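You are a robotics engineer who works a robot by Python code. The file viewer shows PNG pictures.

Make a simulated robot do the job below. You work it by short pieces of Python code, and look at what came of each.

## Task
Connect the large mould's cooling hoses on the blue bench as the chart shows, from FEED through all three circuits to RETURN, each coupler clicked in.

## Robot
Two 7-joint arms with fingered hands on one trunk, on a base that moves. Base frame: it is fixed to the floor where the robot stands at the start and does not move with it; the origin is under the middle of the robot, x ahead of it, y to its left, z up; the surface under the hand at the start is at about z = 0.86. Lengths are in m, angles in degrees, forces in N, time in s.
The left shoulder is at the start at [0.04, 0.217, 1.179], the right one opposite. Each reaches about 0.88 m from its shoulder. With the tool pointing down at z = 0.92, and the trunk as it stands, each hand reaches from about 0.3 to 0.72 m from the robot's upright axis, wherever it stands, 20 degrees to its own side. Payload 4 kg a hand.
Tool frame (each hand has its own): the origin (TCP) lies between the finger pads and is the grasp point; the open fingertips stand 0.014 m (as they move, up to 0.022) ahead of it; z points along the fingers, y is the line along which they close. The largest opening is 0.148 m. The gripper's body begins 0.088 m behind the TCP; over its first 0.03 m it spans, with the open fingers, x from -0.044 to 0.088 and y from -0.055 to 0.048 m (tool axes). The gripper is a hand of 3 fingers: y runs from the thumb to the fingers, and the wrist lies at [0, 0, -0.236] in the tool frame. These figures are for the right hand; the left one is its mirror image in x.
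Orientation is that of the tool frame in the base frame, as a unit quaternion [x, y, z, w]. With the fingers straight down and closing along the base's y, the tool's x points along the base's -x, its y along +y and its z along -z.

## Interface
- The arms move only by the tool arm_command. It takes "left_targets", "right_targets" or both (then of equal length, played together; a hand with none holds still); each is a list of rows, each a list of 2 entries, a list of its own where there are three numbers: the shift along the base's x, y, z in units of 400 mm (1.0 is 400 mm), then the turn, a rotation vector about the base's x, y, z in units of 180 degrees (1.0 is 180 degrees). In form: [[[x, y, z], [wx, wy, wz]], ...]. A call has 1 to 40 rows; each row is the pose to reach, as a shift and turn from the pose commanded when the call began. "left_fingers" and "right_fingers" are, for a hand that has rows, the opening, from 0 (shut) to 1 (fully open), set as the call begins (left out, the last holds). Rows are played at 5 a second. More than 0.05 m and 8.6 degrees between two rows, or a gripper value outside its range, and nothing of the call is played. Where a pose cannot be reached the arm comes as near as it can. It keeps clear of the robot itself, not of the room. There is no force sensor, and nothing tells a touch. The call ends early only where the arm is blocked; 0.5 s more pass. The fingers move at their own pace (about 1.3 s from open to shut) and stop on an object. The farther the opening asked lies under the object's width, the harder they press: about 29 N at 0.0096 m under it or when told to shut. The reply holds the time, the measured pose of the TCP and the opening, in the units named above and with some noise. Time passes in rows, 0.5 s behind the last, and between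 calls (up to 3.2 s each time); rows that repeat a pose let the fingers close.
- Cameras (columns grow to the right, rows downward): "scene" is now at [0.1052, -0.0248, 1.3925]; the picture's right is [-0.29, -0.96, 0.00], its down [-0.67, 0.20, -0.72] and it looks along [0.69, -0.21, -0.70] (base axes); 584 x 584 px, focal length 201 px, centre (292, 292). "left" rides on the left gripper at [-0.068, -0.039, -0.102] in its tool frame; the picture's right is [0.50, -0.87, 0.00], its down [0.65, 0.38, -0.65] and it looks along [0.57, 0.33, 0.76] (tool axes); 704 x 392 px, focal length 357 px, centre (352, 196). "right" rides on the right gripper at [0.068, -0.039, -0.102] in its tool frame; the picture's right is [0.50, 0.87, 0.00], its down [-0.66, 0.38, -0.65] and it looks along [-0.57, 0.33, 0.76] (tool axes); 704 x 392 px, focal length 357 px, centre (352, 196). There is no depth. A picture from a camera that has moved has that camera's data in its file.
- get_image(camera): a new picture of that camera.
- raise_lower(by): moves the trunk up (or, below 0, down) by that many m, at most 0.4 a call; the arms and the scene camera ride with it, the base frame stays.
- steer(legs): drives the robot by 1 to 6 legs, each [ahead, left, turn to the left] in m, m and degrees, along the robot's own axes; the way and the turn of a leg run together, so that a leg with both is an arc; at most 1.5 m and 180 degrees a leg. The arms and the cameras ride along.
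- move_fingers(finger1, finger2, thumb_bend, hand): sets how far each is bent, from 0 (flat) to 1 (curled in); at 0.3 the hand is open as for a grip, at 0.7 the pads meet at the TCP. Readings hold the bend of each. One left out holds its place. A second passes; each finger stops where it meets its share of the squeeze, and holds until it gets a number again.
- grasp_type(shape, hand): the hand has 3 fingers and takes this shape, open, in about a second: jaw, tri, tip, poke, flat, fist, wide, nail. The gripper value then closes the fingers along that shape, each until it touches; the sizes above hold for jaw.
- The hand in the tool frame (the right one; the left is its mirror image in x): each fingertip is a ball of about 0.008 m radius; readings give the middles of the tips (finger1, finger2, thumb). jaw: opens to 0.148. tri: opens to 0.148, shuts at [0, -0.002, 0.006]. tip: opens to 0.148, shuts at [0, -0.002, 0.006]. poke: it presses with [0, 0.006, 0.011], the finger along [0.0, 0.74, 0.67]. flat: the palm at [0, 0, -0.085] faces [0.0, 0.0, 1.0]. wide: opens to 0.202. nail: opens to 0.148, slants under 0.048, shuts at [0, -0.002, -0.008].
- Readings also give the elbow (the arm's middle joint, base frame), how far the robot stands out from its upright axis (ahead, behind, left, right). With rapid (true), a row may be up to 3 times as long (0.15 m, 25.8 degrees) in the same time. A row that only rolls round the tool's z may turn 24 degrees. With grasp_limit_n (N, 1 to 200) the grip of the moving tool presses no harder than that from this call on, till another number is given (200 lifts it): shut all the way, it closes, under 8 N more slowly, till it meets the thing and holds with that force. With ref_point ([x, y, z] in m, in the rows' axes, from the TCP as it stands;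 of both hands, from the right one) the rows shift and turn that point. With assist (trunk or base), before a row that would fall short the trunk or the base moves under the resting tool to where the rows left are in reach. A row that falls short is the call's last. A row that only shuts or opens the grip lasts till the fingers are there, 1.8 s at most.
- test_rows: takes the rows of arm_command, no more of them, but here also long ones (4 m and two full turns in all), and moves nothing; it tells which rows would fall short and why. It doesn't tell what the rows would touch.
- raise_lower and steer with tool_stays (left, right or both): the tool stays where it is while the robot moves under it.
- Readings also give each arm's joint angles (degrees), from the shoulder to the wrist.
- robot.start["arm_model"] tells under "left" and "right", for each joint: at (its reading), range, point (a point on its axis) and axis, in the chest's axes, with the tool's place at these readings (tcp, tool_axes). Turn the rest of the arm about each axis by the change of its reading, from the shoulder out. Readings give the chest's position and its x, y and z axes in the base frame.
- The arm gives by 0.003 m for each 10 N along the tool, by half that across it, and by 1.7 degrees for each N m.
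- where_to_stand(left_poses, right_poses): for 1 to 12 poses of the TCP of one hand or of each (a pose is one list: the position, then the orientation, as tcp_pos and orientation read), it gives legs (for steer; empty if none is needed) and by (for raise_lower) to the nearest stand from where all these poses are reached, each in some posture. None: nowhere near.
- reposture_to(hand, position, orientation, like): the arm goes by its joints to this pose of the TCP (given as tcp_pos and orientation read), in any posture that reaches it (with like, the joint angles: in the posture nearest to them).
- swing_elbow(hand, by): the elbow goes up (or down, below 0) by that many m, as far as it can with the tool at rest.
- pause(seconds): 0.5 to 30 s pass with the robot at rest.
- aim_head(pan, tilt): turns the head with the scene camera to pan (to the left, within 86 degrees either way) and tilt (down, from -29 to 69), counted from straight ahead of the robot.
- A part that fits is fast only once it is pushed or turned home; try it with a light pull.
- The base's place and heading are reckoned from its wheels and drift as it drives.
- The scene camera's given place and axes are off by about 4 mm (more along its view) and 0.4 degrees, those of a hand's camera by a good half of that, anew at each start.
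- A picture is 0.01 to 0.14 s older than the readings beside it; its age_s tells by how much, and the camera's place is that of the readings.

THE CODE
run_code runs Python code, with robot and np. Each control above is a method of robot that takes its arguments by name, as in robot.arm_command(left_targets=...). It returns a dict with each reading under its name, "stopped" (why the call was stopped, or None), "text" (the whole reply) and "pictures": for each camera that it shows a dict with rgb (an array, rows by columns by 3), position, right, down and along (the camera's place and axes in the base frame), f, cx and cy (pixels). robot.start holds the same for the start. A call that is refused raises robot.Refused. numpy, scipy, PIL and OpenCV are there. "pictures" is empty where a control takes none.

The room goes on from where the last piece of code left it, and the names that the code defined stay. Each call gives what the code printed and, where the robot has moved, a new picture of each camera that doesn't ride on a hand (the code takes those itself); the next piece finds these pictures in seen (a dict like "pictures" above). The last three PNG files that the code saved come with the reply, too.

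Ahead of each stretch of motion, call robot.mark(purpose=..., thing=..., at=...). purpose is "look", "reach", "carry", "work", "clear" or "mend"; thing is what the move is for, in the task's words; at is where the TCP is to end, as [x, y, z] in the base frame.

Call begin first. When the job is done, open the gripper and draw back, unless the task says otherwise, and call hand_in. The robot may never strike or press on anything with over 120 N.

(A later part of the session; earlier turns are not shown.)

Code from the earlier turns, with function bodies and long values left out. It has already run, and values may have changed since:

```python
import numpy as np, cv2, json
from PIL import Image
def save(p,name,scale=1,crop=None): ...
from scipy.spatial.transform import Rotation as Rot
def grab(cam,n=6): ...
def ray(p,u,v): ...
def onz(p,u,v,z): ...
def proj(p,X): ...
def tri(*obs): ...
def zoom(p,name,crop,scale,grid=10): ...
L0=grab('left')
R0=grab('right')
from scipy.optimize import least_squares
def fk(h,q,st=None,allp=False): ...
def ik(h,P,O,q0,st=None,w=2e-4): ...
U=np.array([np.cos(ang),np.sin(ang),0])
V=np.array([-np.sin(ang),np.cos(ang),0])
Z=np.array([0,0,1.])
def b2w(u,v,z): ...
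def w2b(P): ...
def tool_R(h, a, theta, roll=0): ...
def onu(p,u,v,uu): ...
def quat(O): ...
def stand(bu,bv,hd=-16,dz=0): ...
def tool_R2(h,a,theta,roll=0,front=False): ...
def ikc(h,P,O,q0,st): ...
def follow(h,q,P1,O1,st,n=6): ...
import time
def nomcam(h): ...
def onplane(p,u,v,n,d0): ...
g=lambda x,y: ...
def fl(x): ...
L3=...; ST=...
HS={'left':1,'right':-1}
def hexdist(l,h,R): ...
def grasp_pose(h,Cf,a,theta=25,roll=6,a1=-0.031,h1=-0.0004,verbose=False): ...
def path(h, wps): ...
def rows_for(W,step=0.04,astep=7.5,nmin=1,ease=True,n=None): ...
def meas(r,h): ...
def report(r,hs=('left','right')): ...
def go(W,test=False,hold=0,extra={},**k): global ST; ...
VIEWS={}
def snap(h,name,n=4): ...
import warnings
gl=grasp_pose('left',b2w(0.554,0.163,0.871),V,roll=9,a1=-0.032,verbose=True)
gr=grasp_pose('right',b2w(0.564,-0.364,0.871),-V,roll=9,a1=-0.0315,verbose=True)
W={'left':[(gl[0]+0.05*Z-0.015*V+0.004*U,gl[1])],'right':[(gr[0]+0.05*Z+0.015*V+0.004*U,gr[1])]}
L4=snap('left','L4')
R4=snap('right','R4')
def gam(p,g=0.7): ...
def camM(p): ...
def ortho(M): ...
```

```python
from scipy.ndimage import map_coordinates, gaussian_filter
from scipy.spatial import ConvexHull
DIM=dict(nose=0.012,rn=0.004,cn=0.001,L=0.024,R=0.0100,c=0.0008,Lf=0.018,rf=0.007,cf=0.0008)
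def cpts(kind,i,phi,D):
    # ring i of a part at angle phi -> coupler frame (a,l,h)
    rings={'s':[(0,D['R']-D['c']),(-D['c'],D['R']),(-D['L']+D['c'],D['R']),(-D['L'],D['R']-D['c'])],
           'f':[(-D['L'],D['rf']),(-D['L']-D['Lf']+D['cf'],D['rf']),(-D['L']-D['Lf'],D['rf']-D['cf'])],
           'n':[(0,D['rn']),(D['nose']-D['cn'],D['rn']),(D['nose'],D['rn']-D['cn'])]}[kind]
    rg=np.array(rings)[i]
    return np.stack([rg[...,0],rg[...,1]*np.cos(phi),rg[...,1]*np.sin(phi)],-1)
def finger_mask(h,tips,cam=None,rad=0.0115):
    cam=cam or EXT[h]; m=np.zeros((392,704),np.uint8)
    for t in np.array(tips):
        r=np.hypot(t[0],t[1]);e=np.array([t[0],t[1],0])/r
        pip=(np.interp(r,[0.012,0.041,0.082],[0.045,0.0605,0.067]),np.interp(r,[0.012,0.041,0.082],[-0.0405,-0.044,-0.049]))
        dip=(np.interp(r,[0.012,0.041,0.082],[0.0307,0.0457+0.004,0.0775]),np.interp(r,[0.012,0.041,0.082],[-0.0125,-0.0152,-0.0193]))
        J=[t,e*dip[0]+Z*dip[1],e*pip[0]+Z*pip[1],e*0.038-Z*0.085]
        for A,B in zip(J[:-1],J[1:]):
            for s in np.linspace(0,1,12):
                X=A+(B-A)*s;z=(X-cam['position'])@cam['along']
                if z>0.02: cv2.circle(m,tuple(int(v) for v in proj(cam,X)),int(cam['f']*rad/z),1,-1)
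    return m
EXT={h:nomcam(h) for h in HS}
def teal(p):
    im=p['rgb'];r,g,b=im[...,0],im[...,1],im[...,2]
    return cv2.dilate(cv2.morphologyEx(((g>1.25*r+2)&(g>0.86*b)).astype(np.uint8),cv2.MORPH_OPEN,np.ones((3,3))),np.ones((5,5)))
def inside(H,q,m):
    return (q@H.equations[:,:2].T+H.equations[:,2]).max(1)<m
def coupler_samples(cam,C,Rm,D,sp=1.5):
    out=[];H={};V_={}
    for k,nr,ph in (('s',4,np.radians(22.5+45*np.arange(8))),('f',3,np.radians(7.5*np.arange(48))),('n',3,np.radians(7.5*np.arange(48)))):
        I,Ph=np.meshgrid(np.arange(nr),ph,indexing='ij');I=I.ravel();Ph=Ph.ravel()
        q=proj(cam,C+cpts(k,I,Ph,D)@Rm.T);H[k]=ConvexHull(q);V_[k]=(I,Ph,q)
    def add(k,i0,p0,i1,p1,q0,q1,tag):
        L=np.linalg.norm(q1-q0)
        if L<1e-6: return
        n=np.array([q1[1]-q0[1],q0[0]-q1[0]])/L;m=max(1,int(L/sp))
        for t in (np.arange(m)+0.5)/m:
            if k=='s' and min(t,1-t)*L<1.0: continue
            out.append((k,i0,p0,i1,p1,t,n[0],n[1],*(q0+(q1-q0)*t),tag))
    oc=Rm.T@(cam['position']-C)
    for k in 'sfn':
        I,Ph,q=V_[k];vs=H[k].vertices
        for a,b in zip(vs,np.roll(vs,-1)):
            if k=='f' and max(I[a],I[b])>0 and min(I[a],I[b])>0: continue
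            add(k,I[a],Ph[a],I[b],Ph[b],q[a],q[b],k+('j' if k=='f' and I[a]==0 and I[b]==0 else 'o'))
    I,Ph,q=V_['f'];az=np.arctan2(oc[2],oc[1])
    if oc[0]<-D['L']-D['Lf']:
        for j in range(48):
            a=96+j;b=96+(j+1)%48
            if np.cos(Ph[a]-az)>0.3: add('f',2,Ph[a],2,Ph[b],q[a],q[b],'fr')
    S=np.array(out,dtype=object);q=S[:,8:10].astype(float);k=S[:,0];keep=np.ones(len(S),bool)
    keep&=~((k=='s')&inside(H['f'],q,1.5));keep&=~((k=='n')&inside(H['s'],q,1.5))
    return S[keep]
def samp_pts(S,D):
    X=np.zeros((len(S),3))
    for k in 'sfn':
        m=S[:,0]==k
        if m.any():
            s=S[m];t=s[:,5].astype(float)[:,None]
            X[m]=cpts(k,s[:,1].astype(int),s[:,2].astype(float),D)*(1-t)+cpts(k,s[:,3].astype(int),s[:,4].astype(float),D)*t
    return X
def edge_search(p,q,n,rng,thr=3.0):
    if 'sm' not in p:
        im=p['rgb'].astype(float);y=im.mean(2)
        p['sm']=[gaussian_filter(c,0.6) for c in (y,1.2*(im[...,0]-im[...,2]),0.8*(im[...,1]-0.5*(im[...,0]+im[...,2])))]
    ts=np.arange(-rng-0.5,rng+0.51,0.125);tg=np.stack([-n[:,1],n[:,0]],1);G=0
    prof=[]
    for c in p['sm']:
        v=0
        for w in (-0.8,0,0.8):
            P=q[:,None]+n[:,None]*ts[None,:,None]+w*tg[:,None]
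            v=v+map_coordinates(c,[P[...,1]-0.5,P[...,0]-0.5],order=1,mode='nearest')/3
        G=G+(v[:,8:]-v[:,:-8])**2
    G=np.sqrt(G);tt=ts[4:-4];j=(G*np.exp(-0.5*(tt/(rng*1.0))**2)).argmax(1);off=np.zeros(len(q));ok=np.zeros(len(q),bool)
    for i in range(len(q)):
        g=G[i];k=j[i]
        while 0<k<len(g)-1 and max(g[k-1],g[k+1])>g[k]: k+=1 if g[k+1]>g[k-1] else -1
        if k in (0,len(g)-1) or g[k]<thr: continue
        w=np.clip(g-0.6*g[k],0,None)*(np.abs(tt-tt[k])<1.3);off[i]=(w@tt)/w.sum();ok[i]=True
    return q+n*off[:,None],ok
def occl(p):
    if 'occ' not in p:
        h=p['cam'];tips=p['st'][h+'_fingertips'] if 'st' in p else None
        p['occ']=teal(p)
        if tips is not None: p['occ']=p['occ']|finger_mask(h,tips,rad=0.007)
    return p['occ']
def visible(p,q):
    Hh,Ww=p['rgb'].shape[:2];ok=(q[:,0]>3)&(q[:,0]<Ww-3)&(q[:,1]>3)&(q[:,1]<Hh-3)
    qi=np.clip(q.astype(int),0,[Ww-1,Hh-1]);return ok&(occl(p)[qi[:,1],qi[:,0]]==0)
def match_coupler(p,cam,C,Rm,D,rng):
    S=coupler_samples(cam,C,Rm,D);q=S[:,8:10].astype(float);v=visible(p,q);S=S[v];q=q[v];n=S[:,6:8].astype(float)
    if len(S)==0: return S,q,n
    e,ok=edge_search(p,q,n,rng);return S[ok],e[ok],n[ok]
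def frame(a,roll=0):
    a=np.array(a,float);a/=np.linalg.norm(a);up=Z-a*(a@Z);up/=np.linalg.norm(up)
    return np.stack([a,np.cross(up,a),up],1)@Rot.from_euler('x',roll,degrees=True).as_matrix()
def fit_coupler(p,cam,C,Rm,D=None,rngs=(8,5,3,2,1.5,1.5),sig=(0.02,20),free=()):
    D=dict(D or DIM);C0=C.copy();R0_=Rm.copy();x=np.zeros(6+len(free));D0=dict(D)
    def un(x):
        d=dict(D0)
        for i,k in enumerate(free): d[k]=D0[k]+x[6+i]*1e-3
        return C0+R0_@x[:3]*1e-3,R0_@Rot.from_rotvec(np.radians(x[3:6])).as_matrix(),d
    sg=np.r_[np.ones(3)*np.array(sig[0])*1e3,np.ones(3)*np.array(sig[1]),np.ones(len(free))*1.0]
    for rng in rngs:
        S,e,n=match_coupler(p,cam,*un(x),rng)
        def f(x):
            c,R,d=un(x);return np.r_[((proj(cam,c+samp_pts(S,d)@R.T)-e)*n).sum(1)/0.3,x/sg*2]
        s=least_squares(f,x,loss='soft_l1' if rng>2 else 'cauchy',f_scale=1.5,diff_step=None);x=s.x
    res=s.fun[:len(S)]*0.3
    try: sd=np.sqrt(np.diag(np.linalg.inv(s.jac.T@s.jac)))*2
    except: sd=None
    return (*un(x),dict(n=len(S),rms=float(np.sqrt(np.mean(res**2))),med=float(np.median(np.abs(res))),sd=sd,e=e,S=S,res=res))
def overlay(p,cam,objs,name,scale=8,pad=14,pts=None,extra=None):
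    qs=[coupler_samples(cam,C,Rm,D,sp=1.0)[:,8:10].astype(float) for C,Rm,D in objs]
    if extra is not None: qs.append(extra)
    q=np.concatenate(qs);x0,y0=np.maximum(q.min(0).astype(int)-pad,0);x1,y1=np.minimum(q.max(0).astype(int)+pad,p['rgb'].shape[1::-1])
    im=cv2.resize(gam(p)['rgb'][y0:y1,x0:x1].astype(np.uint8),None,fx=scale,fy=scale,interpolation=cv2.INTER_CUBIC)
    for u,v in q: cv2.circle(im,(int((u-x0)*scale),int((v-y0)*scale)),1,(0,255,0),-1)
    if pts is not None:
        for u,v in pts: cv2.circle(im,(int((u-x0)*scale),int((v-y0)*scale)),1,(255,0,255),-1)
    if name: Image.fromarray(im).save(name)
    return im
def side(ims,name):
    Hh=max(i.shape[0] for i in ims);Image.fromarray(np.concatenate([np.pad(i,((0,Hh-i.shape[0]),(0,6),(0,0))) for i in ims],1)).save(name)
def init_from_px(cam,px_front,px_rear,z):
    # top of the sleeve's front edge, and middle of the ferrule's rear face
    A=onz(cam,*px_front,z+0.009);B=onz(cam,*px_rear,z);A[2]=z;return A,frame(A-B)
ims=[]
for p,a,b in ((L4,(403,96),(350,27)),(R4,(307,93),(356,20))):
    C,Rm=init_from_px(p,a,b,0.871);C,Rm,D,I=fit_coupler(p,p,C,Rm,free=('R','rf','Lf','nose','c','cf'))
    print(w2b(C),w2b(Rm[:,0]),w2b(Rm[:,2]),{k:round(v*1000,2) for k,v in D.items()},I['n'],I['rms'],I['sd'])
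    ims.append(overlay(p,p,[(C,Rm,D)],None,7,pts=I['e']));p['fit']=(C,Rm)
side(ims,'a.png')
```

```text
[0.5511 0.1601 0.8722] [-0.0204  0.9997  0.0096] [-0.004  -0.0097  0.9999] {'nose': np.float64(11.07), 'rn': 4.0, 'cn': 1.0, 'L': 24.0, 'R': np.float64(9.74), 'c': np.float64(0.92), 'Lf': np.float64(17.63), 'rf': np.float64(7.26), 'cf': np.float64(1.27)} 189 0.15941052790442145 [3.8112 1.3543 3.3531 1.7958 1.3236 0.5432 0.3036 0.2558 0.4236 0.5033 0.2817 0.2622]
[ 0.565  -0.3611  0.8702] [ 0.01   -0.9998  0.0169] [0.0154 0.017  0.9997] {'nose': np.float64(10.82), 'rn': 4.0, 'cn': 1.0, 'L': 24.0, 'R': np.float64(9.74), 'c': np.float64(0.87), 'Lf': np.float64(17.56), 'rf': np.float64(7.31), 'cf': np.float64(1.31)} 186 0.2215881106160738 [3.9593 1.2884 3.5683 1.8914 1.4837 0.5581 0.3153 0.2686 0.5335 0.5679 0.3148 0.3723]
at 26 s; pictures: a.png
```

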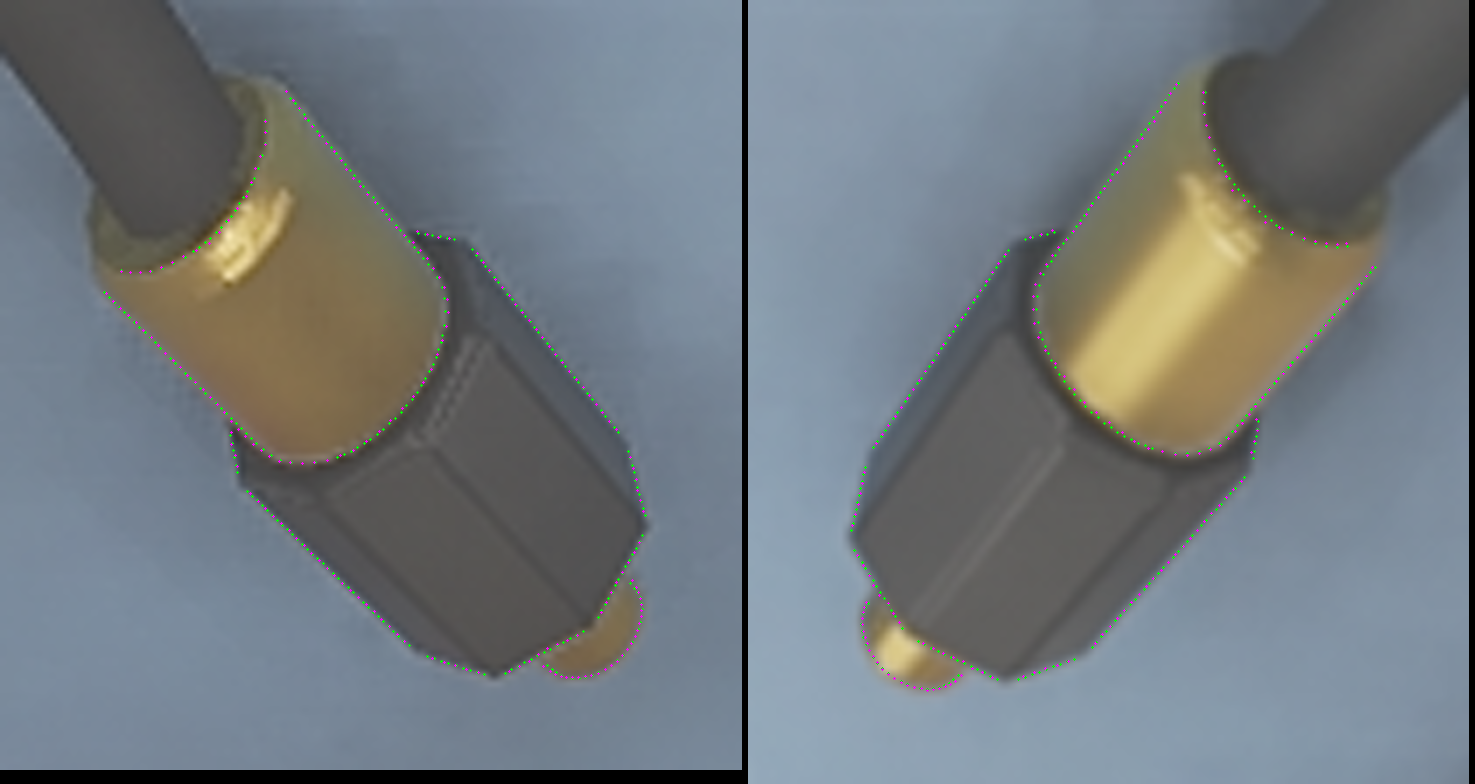

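```python
DIM=dict(nose=0.0112,rn=0.004,cn=0.001,L=0.024,R=0.00974,c=0.0009,Lf=0.0176,rf=0.00728,cf=0.0013)
def adjcam(c,x):
    M=camM(c);M2=M@Rot.from_rotvec(np.radians(x[3:6])).as_matrix()
    return {'position':c['position']+M@x[:3]*1e-3,'right':M2[:,0],'down':M2[:,1],'along':M2[:,2],'f':c['f'],'cx':c['cx'],'cy':c['cy']}
FOBS=[('left',0,0.082,(156,118),(92,312)),('left',2,0.082,(1251,119),(1302,312)),('left',0,0.0100,(572,275),(408,360)),('left',2,0.0430,(999,227),(1258,312)),('left',0,0.0125,(552,267),(381,352)),
      ('right',2,0.082,(205,130),(172,311)),('right',0,0.082,(1238,129),(1297,311)),('right',2,0.0413,(447,235),(217,312)),('right',0,0.0120,(853,273),(1017,352))]
TOPS=[('left',0.082,702,560),('left',0.0098,703,333),('right',0.082,715,553),('right',0.0095,717.5,336)]
def finger_res(ex,g,ang):
    r0,z0,l1,l2,l3,k,w1,w2,w3,rb=g;out=[]
    for (h,i,r,dp,pp),(a1,a2,dr) in zip(FOBS,ang):
        s=-HS[h];cam=adjcam(nomcam(h),ex[h])
        e=np.array([0.866*s,0.5,0]) if i==0 else np.array([0,-1.,0]); n=np.array([0.5*s,-0.866,0]) if i==0 else np.array([s,0,0.])
        A=np.array([r0,z0])+l1*np.array([np.sin(a1),np.cos(a1)]);B=A+l2*np.array([np.sin(a1-a2),np.cos(a1-a2)]);T=B+l3*np.array([np.sin(a1-a2-k*a2),np.cos(a1-a2-k*a2)])
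        out+=list((T-[r*1e3+dr,6])/0.1)+[dr/0.3]
        out+=list((proj(cam,(e*B[0]+Z*B[1]+n*w2)*1e-3)-np.array(dp)/2)/0.7)
        out+=list((proj(cam,(e*A[0]+Z*A[1]+n*(w1 if i==0 else w3))*1e-3)-np.array(pp)/2)/(1.0 if i==0 else 2.0))
    for h,r,u,v in TOPS:
        s=-HS[h];cam=adjcam(nomcam(h),ex[h]);T=np.array([-0.866*s*r,0.5*r,0.006]);d=T-cam['position'];d/=np.linalg.norm(d)
        upv=-cam['down']+d*(cam['down']@d);upv/=np.linalg.norm(upv)
        out+=list((np.array([proj(cam,T)[0],proj(cam,T+upv*rb*1e-3)[1]])-[u/2,v/2])/0.7)
    out+=[(rb-8)/0.5,(w1-9.5)/1.5,(w2-9)/1.5,(w3-10)/2,(k-0.7)/0.3,(z0+88)/10]
    return np.array(out)
g0=np.array([36,-88,50,32,25,0.7,9.5,9,10,8.]);a0=np.array([[0.6 if o[2]>0.08 else 0.45 if o[2]>0.03 else 0.2,0.3 if o[2]>0.08 else 0.7,0] for o in FOBS])
SG=np.array([2,2,3,.22,.22,.22])
def f(x):
    ex={'left':x[:6],'right':x[6:12]}
    return np.r_[finger_res(ex,x[12:22],x[22:].reshape(-1,3)),x[:6]/SG,x[6:12]/SG]
s=least_squares(f,np.r_[np.zeros(12),g0,a0.ravel()],loss='soft_l1');FX=s.x
print(s.x[:6],s.x[6:12]);print(s.x[12:22]);print(np.sqrt(np.diag(np.linalg.inv(s.jac.T@s.jac)))[:12]);print(s.cost,np.abs(s.fun).max())
```

```text
[ 0.3618 -1.4404  5.1098 -0.3048  0.031  -0.0992] [-2.5086 -0.596   0.211  -0.069  -0.0415  0.148 ]
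[  30.0406 -106.5841   69.8788   34.9458   20.2009    0.7108    9.2462    7.5397    9.9697    7.9388]
[0.4963 0.7788 1.2211 0.2799 0.1875 0.1092 0.5296 0.658  1.2947 0.2112 0.1951 0.1301]
107.71593699736638 19.566803333976083
at 26 s; pictures: none, as the robot has not moved
```

```python
print(s.fun[:63].reshape(9,7).round(1));print(s.fun[63:].round(1))
def finger_res(ex,g,ang):
    r0,z0,l1,l2,l3,k,w1,w2,w3,rb,k0,k2=g;out=[]
    for (h,i,r,dp,pp),(a1,a2,dr) in zip(FOBS,ang):
        s=-HS[h];cam=adjcam(nomcam(h),ex[h])
        e=np.array([0.866*s,0.5,0]) if i==0 else np.array([0,-1.,0]); n=np.array([0.5*s,-0.866,0]) if i==0 else np.array([s,0,0.])
        a3=a1-a2-k*a2-k0-k2*(r-0.045)**2/0.037**2
        A=np.array([r0,z0])+l1*np.array([np.sin(a1),np.cos(a1)]);B=A+l2*np.array([np.sin(a1-a2),np.cos(a1-a2)]);T=B+l3*np.array([np.sin(a3),np.cos(a3)])
        out+=list((T-[r*1e3+dr,6])/0.1)+[dr/0.3]
        out+=list((proj(cam,(e*B[0]+Z*B[1]+n*w2)*1e-3)-np.array(dp)/2)/0.7)
        out+=list((proj(cam,(e*A[0]+Z*A[1]+n*(w1 if i==0 else w3))*1e-3)-np.array(pp)/2)/(1.0 if i==0 else 2.0))
    for h,r,u,v in TOPS:
        s=-HS[h];cam=adjcam(nomcam(h),ex[h]);T=np.array([-0.866*s*r,0.5*r,0.006]);d=T-cam['position'];d/=np.linalg.norm(d)
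        upv=-cam['down']+d*(cam['down']@d);upv/=np.linalg.norm(upv)
        out+=list((np.array([proj(cam,T)[0],proj(cam,T+upv*rb*1e-3)[1]])-[u/2,v/2])/0.7)
    out+=[(rb-8)/0.5,(w1-9.5)/1.5,(w2-9)/1.5,(w3-10)/2,(k-0.7)/0.5,(z0+88)/10,k0/0.3,k2/0.2]
    return np.array(out)
def f(x):
    ex={'left':x[:6],'right':x[6:12]}
    return np.r_[finger_res(ex,x[12:24],x[24:].reshape(-1,3)),x[:6]/SG,x[6:12]/SG]
s=least_squares(f,np.r_[np.zeros(12),g0,0,0,a0.ravel()],loss='soft_l1');FX=s.x
print(s.x[:6],s.x[6:12]);print(s.x[12:24]);print(np.sqrt(np.diag(np.linalg.inv(s.jac.T@s.jac)))[:12]);print(s.cost);print(s.fun[:63].reshape(9,7).round(1));print(s.fun[63:].round(1))
```

```text
[[  0.1   0.4   0.2  -0.1   0.1  -0.1   0.2]
 [  0.3  -0.4   1.2  -1.4   0.4   1.6  -0.9]
 [  0.1   0.3   0.4   2.    0.6  -1.2  -0.8]
 [ -0.4  -0.1 -19.6   1.2 -12.8 -14.2   1.2]
 [  0.3  -0.1   2.7   2.2   0.2  -0.3  -0. ]
 [  0.2  -0.6   0.9   1.4   1.   -1.4  -0.6]
 [ -0.1   0.3  -0.3   0.5   0.1  -0.2   0.1]
 [ -0.4  -0.1 -18.1  -1.4 -12.2  13.6   1.4]
 [  0.1   0.1   0.2  -0.3   0.3   0.3  -0.2]]
[ 0.2  0.6 -0.5 -0.2 -0.6  2.3 -0.5 -2.9 -0.1 -0.2 -1.  -0.   0.  -1.9  0.2 -0.7  1.7 -1.4  0.1 -0.5 -1.3 -0.3  0.1 -0.3 -0.2  0.7]
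[ 0.6126 -0.3889  1.6413  0.0088 -0.0857 -0.1199] [-2.4166  0.2806 -3.2187  0.1045 -0.0394  0.1187]
[  32.9459 -104.1086   64.6851   34.0303   23.3658    0.7406   10.1948    9.3984   10.6503    7.605    -0.7866    0.8565]
[0.4625 0.5944 1.1276 0.1798 0.1894 0.1024 0.4691 0.6271 1.1384 0.192  0.1903 0.1057]
20.097311210762456
[[-0.1  0.4 -0.4 -0.7 -0.1  0.3 -0.1]
 [ 0.2 -0.2  0.6 -0.8  0.   1.  -0.4]
 [-0.1 -0.1 -0.2 -0.1 -1.2  0.4 -0. ]
 [-0.1  0.1 -0.2  0.3  0.1 -0.1  0.3]
 [ 0.3  0.1  1.9  2.4  1.1 -0.8 -0.1]
 [ 0.2 -0.1  0.6  0.6  0.3 -1.1 -0.1]
 [-0.3  0.2 -1.2  1.3 -0.3 -0.6  0.2]
 [-0.  -0.1 -0.  -0.2 -0.   0.7  0.4]
 [-0.1  0.1 -0.2  0.   0.1  0.2 -0. ]]
[ 0.5 -0.7 -0.4  0.9 -1.1  0.4 -1.  -2.3 -0.8  0.5  0.3  0.3  0.1 -1.6 -2.6  4.3  0.3 -0.2  0.5  0.  -0.4 -0.5 -1.2  0.1 -1.1  0.5 -0.2  0.5]
at 26 s; pictures: none, as the robot has not moved
```

```python
PN=['COUT','AIN','BOUT','AOUT','CIN','BIN','FEED','RET']
def hole_px(p,u,v,rpx):
    y=gaussian_filter(p['rgb'].astype(float)[...,:2].mean(2),0.5);c=np.array([u,v],float)
    if rpx<4.5:
        for _ in range(4):
            R=rpx*1.35+0.5;xs=np.arange(-R,R+.01,0.25);X,Y=np.meshgrid(xs,xs);m=np.hypot(X,Y)<R
            I=map_coordinates(y,[c[1]+Y-0.5,c[0]+X-0.5],order=3);lo=I[np.hypot(X,Y)<rpx*0.7].min();hi=np.median(I[m&(np.hypot(X,Y)>rpx)])
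            w=np.clip(lo+0.6*(hi-lo)-I,0,None)*m;c=c+np.array([(w*X).sum(),(w*Y).sum()])/w.sum()
        return c,None
    for _ in range(3):
        an=np.radians(np.arange(0,360,7.5));ts=np.arange(0.35*rpx,1.5*rpx,0.1);pts=[]
        for a in an:
            d=np.array([np.cos(a),np.sin(a)]);P=c+ts[:,None]*d;I=map_coordinates(y,[P[:,1]-0.5,P[:,0]-0.5],order=3);g=np.gradient(I);k=g.argmax()
            w=np.clip(g-0.6*g[k],0,None)*(np.abs(ts-ts[k])<1);pts.append(c+d*(w@ts)/w.sum())
        pts=np.array(pts,np.float32);c=np.array(cv2.fitEllipse(pts)[0])
    return c,pts
def avgcam(p):
    h=p['cam']
    if 'st' not in p or h=='scene': return {k:p[k] for k in ('position','right','down','along','f','cx','cy')}
    n=nomcam(h);Ps=[p['position']];Ms=[camM(p)];w=[1.]
    for (P,O),ww in ((meas(p['st'],h),1.),(p.get('cmd',meas(p['st'],h)),0.5)): Ps.append(P+O@n['position']);Ms.append(O@camM(n));w.append(ww)
    w=np.array(w)/sum(w);M=ortho(np.tensordot(w,Ms,1))
    return {'position':w@np.array(Ps),'right':M[:,0],'down':M[:,1],'along':M[:,2],'f':p['f'],'cx':p['cx'],'cy':p['cy']}
seeds={'L3':{'CIN':(45,15,9),'AOUT':(137,73,6),'BOUT':(200.5,112.5,4.4)},
       'L4':{'CIN':(48,251,12),'BOUT':(251.5,274,6.5),'AIN':(306,280.5,5)},
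       'R2':{'RET':(211.5,225.7,2.7),'FEED':(254.7,240.5,2.6),'BIN':(320,263,2.4),'BOUT':(407,292.5,2),'AIN':(433,301.5,2),'COUT':(457,310,1.8)},
       'R1':{'RET':(211.5,225.7,2.7),'FEED':(254.7,240.5,2.6),'BIN':(320,263,2.4),'AOUT':(381,283.5,2.2),'BOUT':(407,292.5,2),'AIN':(433,301.5,2),'COUT':(457,310,1.8)}}
POBS=[]
for vn,d in seeds.items():
    for k,(u,v,rp_) in d.items():
        c,pts=hole_px(VIEWS[vn],u,v,rp_);POBS.append((vn,k,c,pts));print(vn,k,c.round(2),np.round(c-[u,v],1))
CP0={'redL':(0.609,0.455,1),'redR':(0.615,-0.426,-1),'blk2L':(0.551,0.160,1),'blk2R':(0.565,-0.361,-1),'blueL':(0.469,0.284,1),'blueR':(0.500,-0.439,-1),'blk1L':(0.375,0.338,1),'blk1R':(0.379,-0.183,-1)}
XC={'left':FX[:6],'right':FX[6:12]}
ims=[];COBS=[]
def try_fit(vn,cn,rngs=(6,4,3,2,1.5)):
    p=VIEWS[vn];cam=adjcam(avgcam(p),XC[p['cam']]);u,v,s_=CP0[cn];C=b2w(u,v,0.871);Rm=frame(V*s_)
    z=(C-cam['position'])@cam['along'];q=proj(cam,C-0.012*Rm[:,0])
    if z<0.05 or not(0<q[0]<704 and -5<q[1]<392): return
    C,Rm,D,I=fit_coupler(p,cam,C,Rm,rngs=rngs,sig=([0.008,0.008,0.002],[3,2,8]))
    return p,cam,C,Rm,I
for vn,cns in (('L2',['redL','blueL']),('L1',['redL','blueL','blk1L']),('L3',['redL']),('L4',['blk2L','redL']),('R2',['redR','blk2R','blk1R','blk2L']),('R1',['blk1R','blk2L','blueL','redL']),('R4',['blk2R','blueR','redR'])):
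    for cn in cns:
        p,cam,C,Rm,I=try_fit(vn,cn);print(vn,cn,w2b(C),w2b(Rm[:,0]),I['n'],round(I['rms'],2))
        COBS.append((vn,cn,I['S'],I['e']))
        im=overlay(p,cam,[(C,Rm,DIM)],None,4,pad=6);ims.append(cv2.resize(im,(200,int(200*im.shape[0]/im.shape[1]))))
side(ims[:7],'a.png');side(ims[7:13],'b.png');side(ims[13:],'c.png')
```

```text
L3 CIN [43.   19.29] [-2.   4.3]
L3 AOUT [137.12  73.08] [0.1 0.1]
L3 BOUT [200.34 112.93] [-0.2  0.4]
L4 CIN [ 48.09 251.14] [0.1 0.1]
L4 BOUT [251.43 274.29] [-0.1  0.3]
L4 AIN [306.07 280.62] [0.1 0.1]
R2 RET [211.43 225.85] [-0.1  0.2]
R2 FEED [254.63 240.6 ] [-0.1  0.1]
R2 BIN [319.92 262.85] [-0.1 -0.1]
R2 BOUT [406.98 292.69] [-0.   0.2]
R2 AIN [432.87 301.43] [-0.1 -0.1]
R2 COUT [457.24 309.79] [ 0.2 -0.2]
R1 RET [211.63 225.81] [0.1 0.1]
R1 FEED [254.87 240.55] [0.2 0.1]
R1 BIN [320.33 262.87] [ 0.3 -0.1]
R1 AOUT [380.21 283.3 ] [-0.8 -0.2]
R1 BOUT [407.54 292.67] [0.5 0.2]
R1 AIN [433.44 301.48] [ 0.4 -0. ]
R1 COUT [457.85 309.87] [ 0.9 -0.1]
L2 redL [0.6117 0.4577 0.8718] [0.0025 0.9999 0.0108] 97 0.3
L2 blueL [0.4702 0.2795 0.8707] [-0.2323  0.9193 -0.3177] 88 0.55
L1 redL [0.6092 0.4567 0.8716] [0.0011 0.9999 0.0168] 99 0.25
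L1 blueL [0.473  0.2826 0.8809] [-0.0369  0.9993  0.0003] 103 0.26
L1 blk1L [0.3752 0.3405 0.8713] [0.011  0.9992 0.0394] 99 0.2
L3 redL [0.6056 0.4546 0.871 ] [-0.0718  0.9974  0.0092] 58 0.49
L4 blk2L [0.5525 0.1609 0.8707] [-0.0191  0.9998  0.0062] 188 0.16
L4 redL [0.6081 0.4483 0.8708] [ 0.0229  0.9989 -0.0408] 54 0.39
R2 redR [ 0.6144 -0.4281  0.8706] [ 0.0181 -0.9998 -0.0027] 97 0.42
R2 blk2R [ 0.5621 -0.3628  0.8709] [ 0.0163 -0.9998  0.0135] 101 0.34
R2 blk1R [ 0.3785 -0.1844  0.8706] [ 0.008  -0.9999 -0.0065] 93 0.28
R2 blk2L [0.553  0.1606 0.871 ] [-0.0444  0.9986  0.0287] 90 0.22
R1 blk1R [ 0.3774 -0.1838  0.8715] [ 0.0251 -0.996  -0.0862] 97 0.3
R1 blk2L [0.5522 0.161  0.871 ] [-0.0352  0.999   0.029 ] 91 0.27
R1 blueL [0.4702 0.2789 0.8707] [ 0.0116  0.9956 -0.0928] 74 0.44
R1 redL [0.609  0.4535 0.8708] [ 0.0208  0.9983 -0.0551] 57 0.51
R4 blk2R [ 0.5632 -0.3634  0.8686] [-0.0582 -0.9979 -0.027 ] 110 0.54
R4 blueR [ 0.499  -0.4337  0.8723] [ 0.0385 -0.9992  0.0059] 124 0.28
R4 redR [ 0.6124 -0.4227  0.8722] [ 0.0019 -1.     -0.0091] 85 0.31
at 26 s; pictures: a.png, b.png, c.png
```

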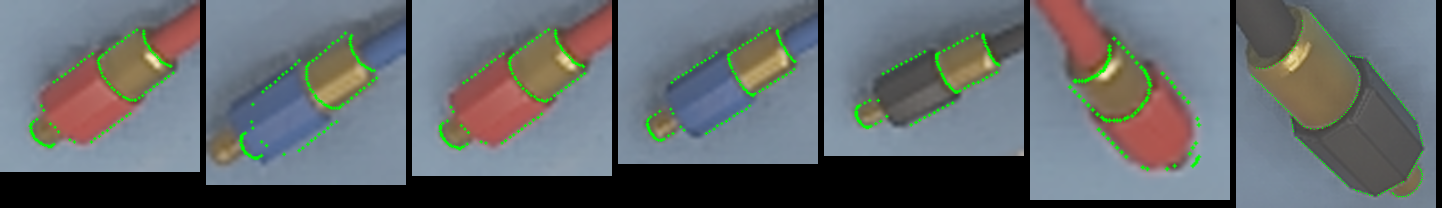

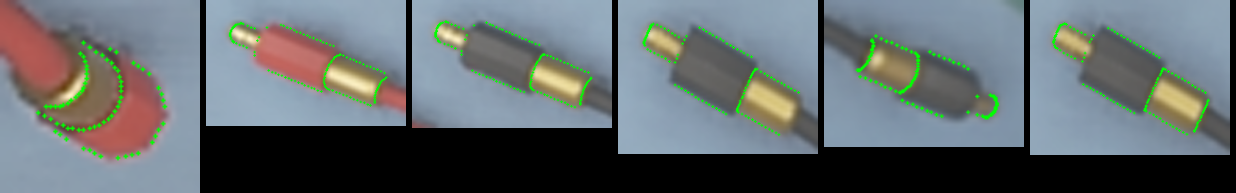

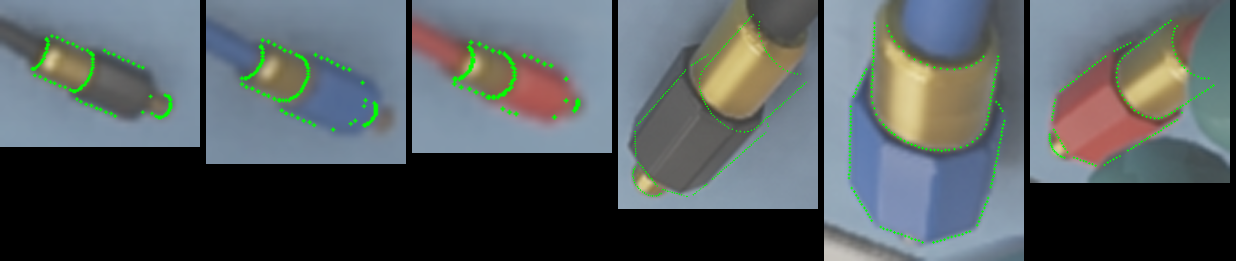

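```python
def grads(p):
    if 'gr' not in p:
        im=p['rgb'].astype(float);y=im.mean(2)
        p['gr']=[(gaussian_filter(c,0.9,order=(0,1)),gaussian_filter(c,0.9,order=(1,0))) for c in (y,1.2*(im[...,0]-im[...,2]),0.8*(im[...,1]-0.5*(im[...,0]+im[...,2])))]
    return p['gr']
def coarse(p,cam,C,Rm,D,R=16,flat=True,yaws=(0,),scales=(0,),pitches=(0,)):
    best=(-1,);g=grads(p);oc=occl(p);dx,dy=[a.ravel() for a in np.meshgrid(np.arange(-R,R+1),np.arange(-R,R+1))]
    for yw in yaws:
      for pt in pitches:
       for sc in scales:
        M=C-0.02*Rm[:,0];R2_=Rot.from_euler('z',yw,degrees=True).as_matrix()@Rm@Rot.from_euler('y',pt,degrees=True).as_matrix()
        d=M-cam['position'];M=M+d/np.linalg.norm(d)*sc;C2=M+0.02*R2_[:,0]
        S=coupler_samples(cam,C2,R2_,D,sp=2.0);q=S[:,8:10].astype(float);n=S[:,6:8].astype(float)
        w=np.where(S[:,0]=='s',1.0,0.5)
        X=(q[None,:,0]+dx[:,None]).astype(int);Y=(q[None,:,1]+dy[:,None]).astype(int);ins=(X>=0)&(X<704)&(Y>=0)&(Y<392);X=X.clip(0,703);Y=Y.clip(0,391)
        G=np.sqrt(sum((a[Y,X]*n[:,0]+b[Y,X]*n[:,1])**2 for a,b in g));G=np.where(ins&(oc[Y,X]==0),np.minimum(G,8),2.0)
        sc_=(G*w).sum(1)/w.sum();k=sc_.argmax()
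        if sc_[k]>best[0]: best=(sc_[k],M,R2_,dx[k],dy[k])
    _,M,R2_,a,b=best;u,v=proj(cam,M)+[a,b]
    if flat: M2=onz(cam,u,v,M[2])
    else:
        o,d=ray(cam,u,v);M2=o+d*np.linalg.norm(M-o)
    return M2+0.02*R2_[:,0],R2_
def try_fit(vn,cn,R=14):
    p=VIEWS[vn];cam=adjcam(avgcam(p),XC[p['cam']]);u,v,s_=CP0[cn];C=b2w(u,v,0.871);Rm=frame(V*s_)
    C,Rm=coarse(p,cam,C,Rm,DIM,R)
    C,Rm,D,I=fit_coupler(p,cam,C,Rm,rngs=(2.5,2,1.5,1.5),sig=([0.008,0.008,0.002],[2,1,8]))
    return p,cam,C,Rm,I
ims=[];COBS=[]
for vn,cns in (('L2',['redL','blueL']),('L1',['redL','blueL','blk1L']),('L3',['redL']),('L4',['blk2L','redL']),('R2',['redR','blk2R','blk1R','blk2L']),('R1',['blk1R','blk2L','blueL','redL']),('R4',['blk2R','blueR','redR'])):
    for cn in cns:
        p,cam,C,Rm,I=try_fit(vn,cn);print(vn,cn,w2b(C),w2b(Rm[:,0]),I['n'],round(I['rms'],2))
        COBS.append((vn,cn,I['S'],I['e']))
        im=overlay(p,cam,[(C,Rm,DIM)],None,4,pad=6);ims.append(cv2.resize(im,(200,int(200*im.shape[0]/im.shape[1]))))
side(ims[:7],'a.png');side(ims[7:13],'b.png');side(ims[13:],'c.png')
POBS=[o for o in POBS if (o[0],o[1]) not in (('L3','CIN'),('R1','AOUT'))]
c,pts=hole_px(L3,46,15.5,8.5);print(c)
```

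```text
L2 redL [0.6117 0.4576 0.872 ] [0.0026 1.     0.0079] 97 0.31
L2 blueL [0.4726 0.2872 0.8716] [-0.0248  0.9989  0.0392] 106 0.28
L1 redL [0.6092 0.4566 0.8718] [0.0018 0.9999 0.015 ] 99 0.25
L1 blueL [0.47   0.2853 0.8718] [-0.0216  0.9986  0.0474] 106 0.33
L1 blk1L [0.3753 0.3404 0.8713] [0.0108 0.9992 0.038 ] 97 0.2
L3 redL [0.6057 0.4538 0.8713] [-0.0572  0.9984  0.0019] 56 0.46
L4 blk2L [0.5525 0.1609 0.8707] [-0.019   0.9998  0.006 ] 188 0.16
L4 redL [0.6086 0.45   0.8704] [ 0.0265  0.999  -0.0361] 54 0.34
R2 redR [ 0.6146 -0.4282  0.8705] [ 0.0218 -0.9998 -0.0024] 93 0.37
R2 blk2R [ 0.5619 -0.3627  0.8711] [ 0.016  -0.9998  0.0085] 102 0.36
R2 blk1R [ 0.3784 -0.1843  0.8712] [ 0.0281 -0.9977 -0.0613] 93 0.27
R2 blk2L [0.5531 0.1608 0.8708] [-0.044   0.9986  0.0286] 91 0.23
R1 blk1R [ 0.3774 -0.1838  0.8716] [ 0.0258 -0.9963 -0.0816] 96 0.3
R1 blk2L [0.5522 0.161  0.8709] [-0.0373  0.9989  0.0267] 89 0.25
R1 blueL [0.4706 0.279  0.8708] [ 0.0315  0.9962 -0.0817] 73 0.45
R1 redL [0.6088 0.4531 0.8711] [ 0.0159  0.9995 -0.0256] 57 0.39
R4 blk2R [ 0.5612 -0.3587  0.8721] [ 0.0106 -0.9999  0.0058] 187 0.25
R4 blueR [ 0.499  -0.4336  0.8723] [ 0.0386 -0.9992  0.0051] 125 0.28
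R4 redR [ 0.6054 -0.4065  0.8818] [ 0.0921 -0.9956 -0.0194] 72 0.54
[45.3694 15.5069]
at 26 s; pictures: a.png, b.png, c.png
```

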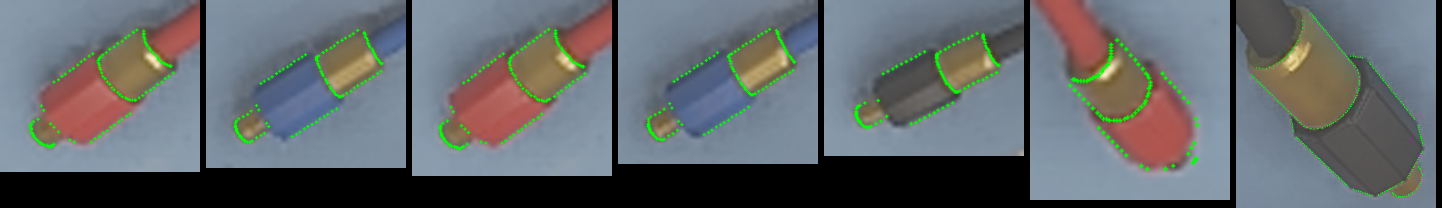

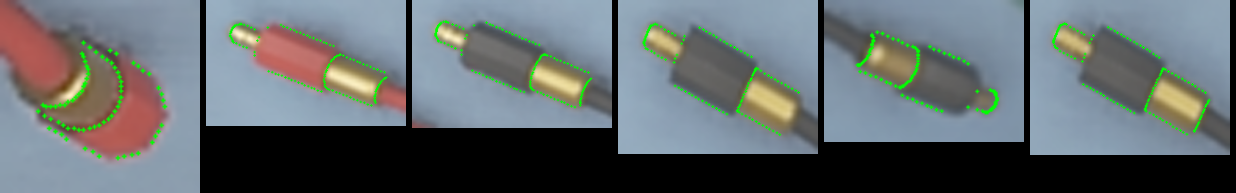

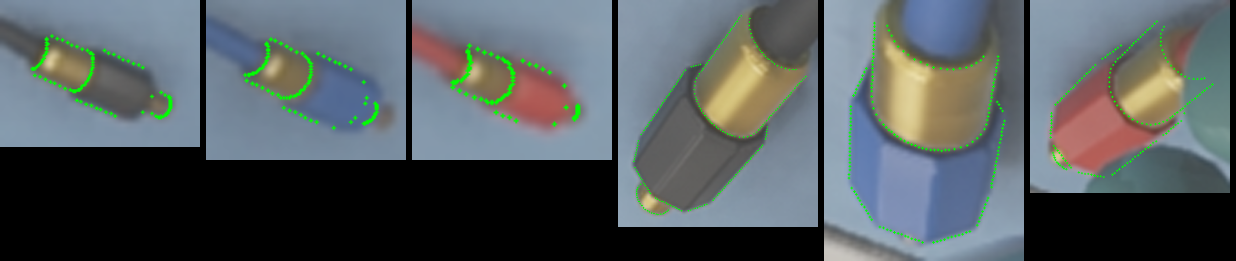

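```python
POBS.append(('L3','CIN',c,pts))
COBS=[o for o in COBS if (o[0],o[1]) not in (('R1','blueL'),('R4','redR'),('L3','redL'),('L4','redL'),('R1','redL'),('R4','blueR'))]
def prep(o):
    vn,cn,S,e=o[:4];return (vn,cn,samp_pts(S,DIM),e,S[:,6:8].astype(float))
CO=[prep(o) for o in COBS]
ring=np.stack([np.zeros(24),np.cos(np.arange(24)*np.pi/12),np.sin(np.arange(24)*np.pi/12)],1)*0.0047
def ell_c(cam,P,Rp):
    q=proj(cam,P+ring@Rp.T);return 0.5*(q.max(0)+q.min(0)) if False else conic_c(q)
def conic_c(q):
    m=q.mean(0);x,y=(q-m).T;A=np.stack([x*x,x*y,y*y,x,y],1);a,b,c,d,e=np.linalg.lstsq(A,np.ones(len(x)),rcond=None)[0]
    return m+np.linalg.solve([[2*a,b],[b,2*c]],[-d,-e])
FP=least_squares(f,FX,loss='soft_l1');FJ=FP.jac;FH=np.linalg.inv(np.linalg.inv(FJ.T@FJ)[:12,:12]*1.5);FL=np.linalg.cholesky(FH).T
def BA(CO,POBS,verbose=True):
    vns=sorted({o[0] for o in CO}|{o[0] for o in POBS});cns=sorted({o[1] for o in CO});base={v:avgcam(VIEWS[v]) for v in vns}
    nv=len(vns);nc=len(cns)
    def un(x):
        ex={'left':x[:6],'right':x[6:12]};g=x[12:30];vw=x[30:30+6*nv].reshape(-1,6);cp=x[30+6*nv:].reshape(-1,5)
        cams={v:adjcam(adjcam(base[v],vw[i]),ex[VIEWS[v]['cam']]) for i,v in enumerate(vns)}
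        zb=0.862+g[0]*1e-3;sc=1+g[1]*0.01;Rp=Rot.from_euler('z',-16+g[2],degrees=True).as_matrix()
        P0=b2w(0.735+g[3]*1e-3,0.158+g[4]*1e-3,0.916+g[5]*1e-3)
        ports={k:P0+Rp@np.array([0,(3-i)*(0.067+g[6]*1e-3)+g[12+i]*1e-3,0]) for i,k in enumerate(PN[:6])}
        ports['FEED']=P0+Rp@np.array([g[7]*1e-3,-0.263+g[8]*1e-3,g[10]*1e-3]);ports['RET']=P0+Rp@np.array([g[7]*1e-3,-0.340+g[9]*1e-3,g[10]*1e-3])
        cs={}
        for i,k in enumerate(cns):
            u,v,s_=CP0[k];cs[k]=(b2w(u+cp[i,0]*1e-3,v+cp[i,1]*1e-3,zb+0.009*sc),frame(V*s_)@Rot.from_euler('zyx',cp[i,2:],degrees=True).as_matrix())
        return ex,g,vw,cp,cams,ports,cs,zb,sc,Rp
    def F(x):
        ex,g,vw,cp,cams,ports,cs,zb,sc,Rp=un(x);o=[]
        for vn,cn,X,e,n in CO:
            C,R=cs[cn];near=np.linalg.norm(C-cams[vn]['position'])<0.25
            o.append(((proj(cams[vn],C+sc*X@R.T)-e)*n).sum(1)/(1.0 if near else 3.0))
        for vn,k,c,pts in POBS: o.append((ell_c(cams[vn],ports[k],Rp)-c)/(0.2 if pts is not None else 0.3))
        o+=[FL@(x[:12]-FX[:12]),(vw/np.array([.7,.7,.7,.1,.1,.1])).ravel(),(cp/np.array([20,20,10,0.7,2])).ravel(),g/np.array([10,2,3,20,20,20,3,3,20,20,1,1]+[0.05]*6)]
        return np.concatenate(o)
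    x0=np.zeros(30+6*nv+5*nc);x0[:12]=FX[:12]
    s=least_squares(F,x0,loss='soft_l1',f_scale=2,max_nfev=30);sd=np.sqrt(np.diag(np.linalg.inv(s.jac.T@s.jac)))
    ex,g,vw,cp,cams,ports,cs,zb,sc,Rp=un(s.x)
    if verbose:
        print('ex',ex,sd[:12].round(2));print('bench',zb,'scale',sc,'g',g[:11].round(2),sd[12:23].round(2),'cost',s.cost)
        for v,w in zip(vns,vw): print(v,w.round(2))
        for k in PN: print(k,w2b(ports[k]))
        for k,w in zip(cns,cp): print(k,w2b(cs[k][0]),w[2:].round(1))
        print([(vn,k,(ell_c(cams[vn],ports[k],Rp)-c).round(1).tolist()) for vn,k,c,pts in POBS])
    return dict(ex=ex,cams=cams,ports=ports,cs=cs,zb=zb,sc=sc,Rp=Rp)
t0=time.time();B=BA(CO,POBS);print(time.time()-t0)
```

```text
ex {'left': array([ 0.6049, -0.6713,  2.3761, -0.1551, -0.0639, -0.1879]), 'right': array([-2.6896,  0.2528, -2.3156,  0.1243,  0.0772,  0.1421])} [0.43 0.65 0.86 0.13 0.17 0.11 0.34 0.66 0.85 0.11 0.11 0.09]
bench 0.8607944150959076 scale 1.009266781392367 g [-1.21  0.93  0.18 -6.82 -0.12  4.12 -0.96  0.29  3.85  4.95  0.04] [1.3  0.83 0.17 1.24 0.99 1.22 0.23 1.31 0.72 0.8  0.94] cost 20.409301299652142
L1 [-0.41 -0.2  -0.02  0.04 -0.08 -0.01]
L2 [ 0.43  0.16  0.06 -0.03  0.09  0.01]
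L3 [-0.47  0.63  0.02 -0.05 -0.04 -0.07]
L4 [ 0.28 -0.04 -0.23 -0.01  0.06 -0.01]
R1 [-0.08  0.11 -0.03 -0.02  0.   -0.01]
R2 [0.27 0.04 0.23 0.03 0.03 0.01]
R4 [-0.36 -0.45  0.23  0.03 -0.02 -0.  ]
COUT [0.7276 0.356  0.9201]
AIN [0.7278 0.29   0.9201]
BOUT [0.728  0.2239 0.9201]
AOUT [0.7282 0.1579 0.9201]
CIN [0.7284 0.0918 0.9201]
BIN [0.7286 0.0258 0.9201]
FEED [ 0.7293 -0.1013  0.9202]
RET [ 0.7295 -0.1772  0.9202]
blk1L [0.3742 0.3422 0.8699] [ 0.3 -0.  -0. ]
blk1R [ 0.3783 -0.1829  0.8699] [0.5 0.1 0. ]
blk2L [0.5528 0.1626 0.8699] [ 1.1 -0.3 -0.1]
blk2R [ 0.5617 -0.361   0.8699] [ 0.7 -0.3 -0.2]
blueL [0.4693 0.2873 0.8699] [ 2.  -0.1  0. ]
redL [0.6087 0.4592 0.8699] [-0.1 -0.   0. ]
redR [ 0.6138 -0.4259  0.8699] [ 1.7  0.1 -0.1]
[('L3', 'AOUT', [-0.1, 0.0]), ('L3', 'BOUT', [0.1, -0.1]), ('L4', 'CIN', [0.0, -0.0]), ('L4', 'BOUT', [0.0, 0.1]), ('L4', 'AIN', [-0.0, -0.0]), ('R2', 'RET', [0.0, -0.0]), ('R2', 'FEED', [-0.0, -0.0]), ('R2', 'BIN', [-0.0, -0.1]), ('R2', 'BOUT', [0.0, -0.1]), ('R2', 'AIN', [-0.1, 0.0]), ('R2', 'COUT', [-0.1, -0.0]), ('R1', 'RET', [0.0, -0.0]), ('R1', 'FEED', [0.0, 0.0]), ('R1', 'BIN', [-0.1, -0.1]), ('R1', 'BOUT', [0.1, 0.0]), ('R1', 'AIN', [-0.0, 0.0]), ('R1', 'COUT', [-0.0, -0.0]), ('L3', 'CIN', [0.0, 0.0])]
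7.943771123886108
at 26 s; pictures: none, as the robot has not moved
```

```python
SC=1.006
DIM={k:v*SC for k,v in DIM.items()}
XC=B['ex'];EXT={h:adjcam(nomcam(h),XC[h]) for h in HS};PORT=B['ports'];RP=B['Rp'];ZC=0.8699
def hexdist(l,h,R):
    P=np.array([[R*np.cos((k+.5)*np.pi/4),R*np.sin((k+.5)*np.pi/4)] for k in range(9)]);x=np.array([l,h]);best=9
    for A,B_ in zip(P[:-1],P[1:]):
        t=np.clip((x-A)@(B_-A)/((B_-A)@(B_-A)),0,1);best=min(best,np.linalg.norm(x-A-t*(B_-A)))
    return best
def cam_at(h,P,O):
    c=EXT[h];return {'position':P+O@c['position'],'right':O@c['right'],'down':O@c['down'],'along':O@c['along'],'f':c['f'],'cx':c['cx'],'cy':c['cy']}
def true_pose(p):
    c=avgcam(p);n=nomcam(p['cam']);O=camM(c)@camM(n).T;return c['position']-O@n['position'],O
def see_bench(p,C,a,R=16,yaws=(0,)):
    # coupler on the bench, in the frame of the commanded position
    h=p['cam'];Pt,Ot=true_pose(p);cam=cam_at(h,p['cmd'][0],Ot)
    C,Rm=coarse(p,cam,C,frame(a),DIM,R,yaws=yaws,scales=(-0.004,0,0.004),flat=False)
    C,Rm,D,I=fit_coupler(p,cam,C,Rm,rngs=(4,3,2,1.5,1.5),sig=(0.01,[5,2,8]))
    print(h,'coupler',w2b(C),'axis',w2b(Rm[:,0]),'n',I['n'],'rms',round(I['rms'],2),'track mm',(w2b(Pt-p['cmd'][0])*1e3).round(1))
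    return C,Rm,overlay(p,cam,[(C,Rm,DIM)],None,6,pad=25)
def flat(a): a=np.array([a[0],a[1],0]);return a/np.linalg.norm(a)
L5=snap('left','L5');R5=snap('right','R5')
print(np.abs(R5['rgb']-R4['rgb']).mean(),np.abs(L5['rgb']-L4['rgb']).mean())
CL,RL,i1=see_bench(L5,B['cs']['blk2L'][0],V);CR,RR,i2=see_bench(R5,B['cs']['blk2R'][0],-V)
W={}
for h,C,Rm,cn in (('left',CL,RL,'blk2L'),('right',CR,RR,'blk2R')):
    a=flat(Rm[:,0]);Cm=0.5*(C+B['cs'][cn][0]);P,O=grasp_pose(h,Cm,a,roll=9,a1=-0.031,h1=-0.0006,verbose=True)
    W[h]=[(P+0.022*Z+0.005*U-0.003*a,O),(P+0.005*Z+0.004*U,O)]
robot.mark(purpose="reach",thing="black hose, both couplers",at=fl(W['right'][-1][0]))
r=go(W,step=0.018)
L6=snap('left','L6');R6=snap('right','R6')
CL,RL,i1=see_bench(L6,CL,V);CR,RR,i2=see_bench(R6,CR,-V);side([i1,i2],'a.png');save(L6,'l.png',2);save(R6,'r.png',2)
```

```text
0.7434696534863946 2.2679652471784166
left coupler [0.5541 0.1623 0.8708] axis [-0.0197  0.9998  0.0081] n 187 rms 0.16 track mm [-0.9  0.2 -0.9]
right coupler [ 0.562  -0.3578  0.8708] axis [ 0.0124 -0.9999  0.0046] n 187 rms 0.25 track mm [-0.  -2.3  0.2]
left psi 10.5 tips a,l,h mm [[-31.0, -15.3, -0.6], [-13.3, -15.9, 7.9], [-12.8, 31.8, 0.5]] thumb shut [-15.1  18.    1.6]
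right psi -9.1 tips a,l,h mm [[-31.0, -15.3, -0.6], [-13.6, -16.0, 7.7], [-14.7, 30.3, -0.1]] thumb shut [-16.5  18.    1. ]
4 rows
left uvz [0.5684 0.1429 0.8832] err mm [ 1.2  2.7 -1.3] rot [-0.01  0.06  0.06] q [98, 11, -118, 91, 118, -105, 105]
right uvz [ 0.5749 -0.3364  0.8846] err mm [-0.1 -0.3  0.4] rot [ 0.26 -0.01 -0.05] q [95, 44, -113, 99, 101, -104, 84]
t 27.7 stopped None chest z 1.1806
left coupler [0.5521 0.1607 0.87  ] axis [-0.0201  0.9998  0.0065] n 202 rms 0.2 track mm [ 0.3  1.6 -0.9]
right coupler [ 0.5607 -0.3608  0.8688] axis [ 0.0131 -0.9999  0.0066] n 188 rms 0.25 track mm [ 0.2 -0.4  0.2]
at 28 s; pictures: scene, a.png, l.png, r.png
```

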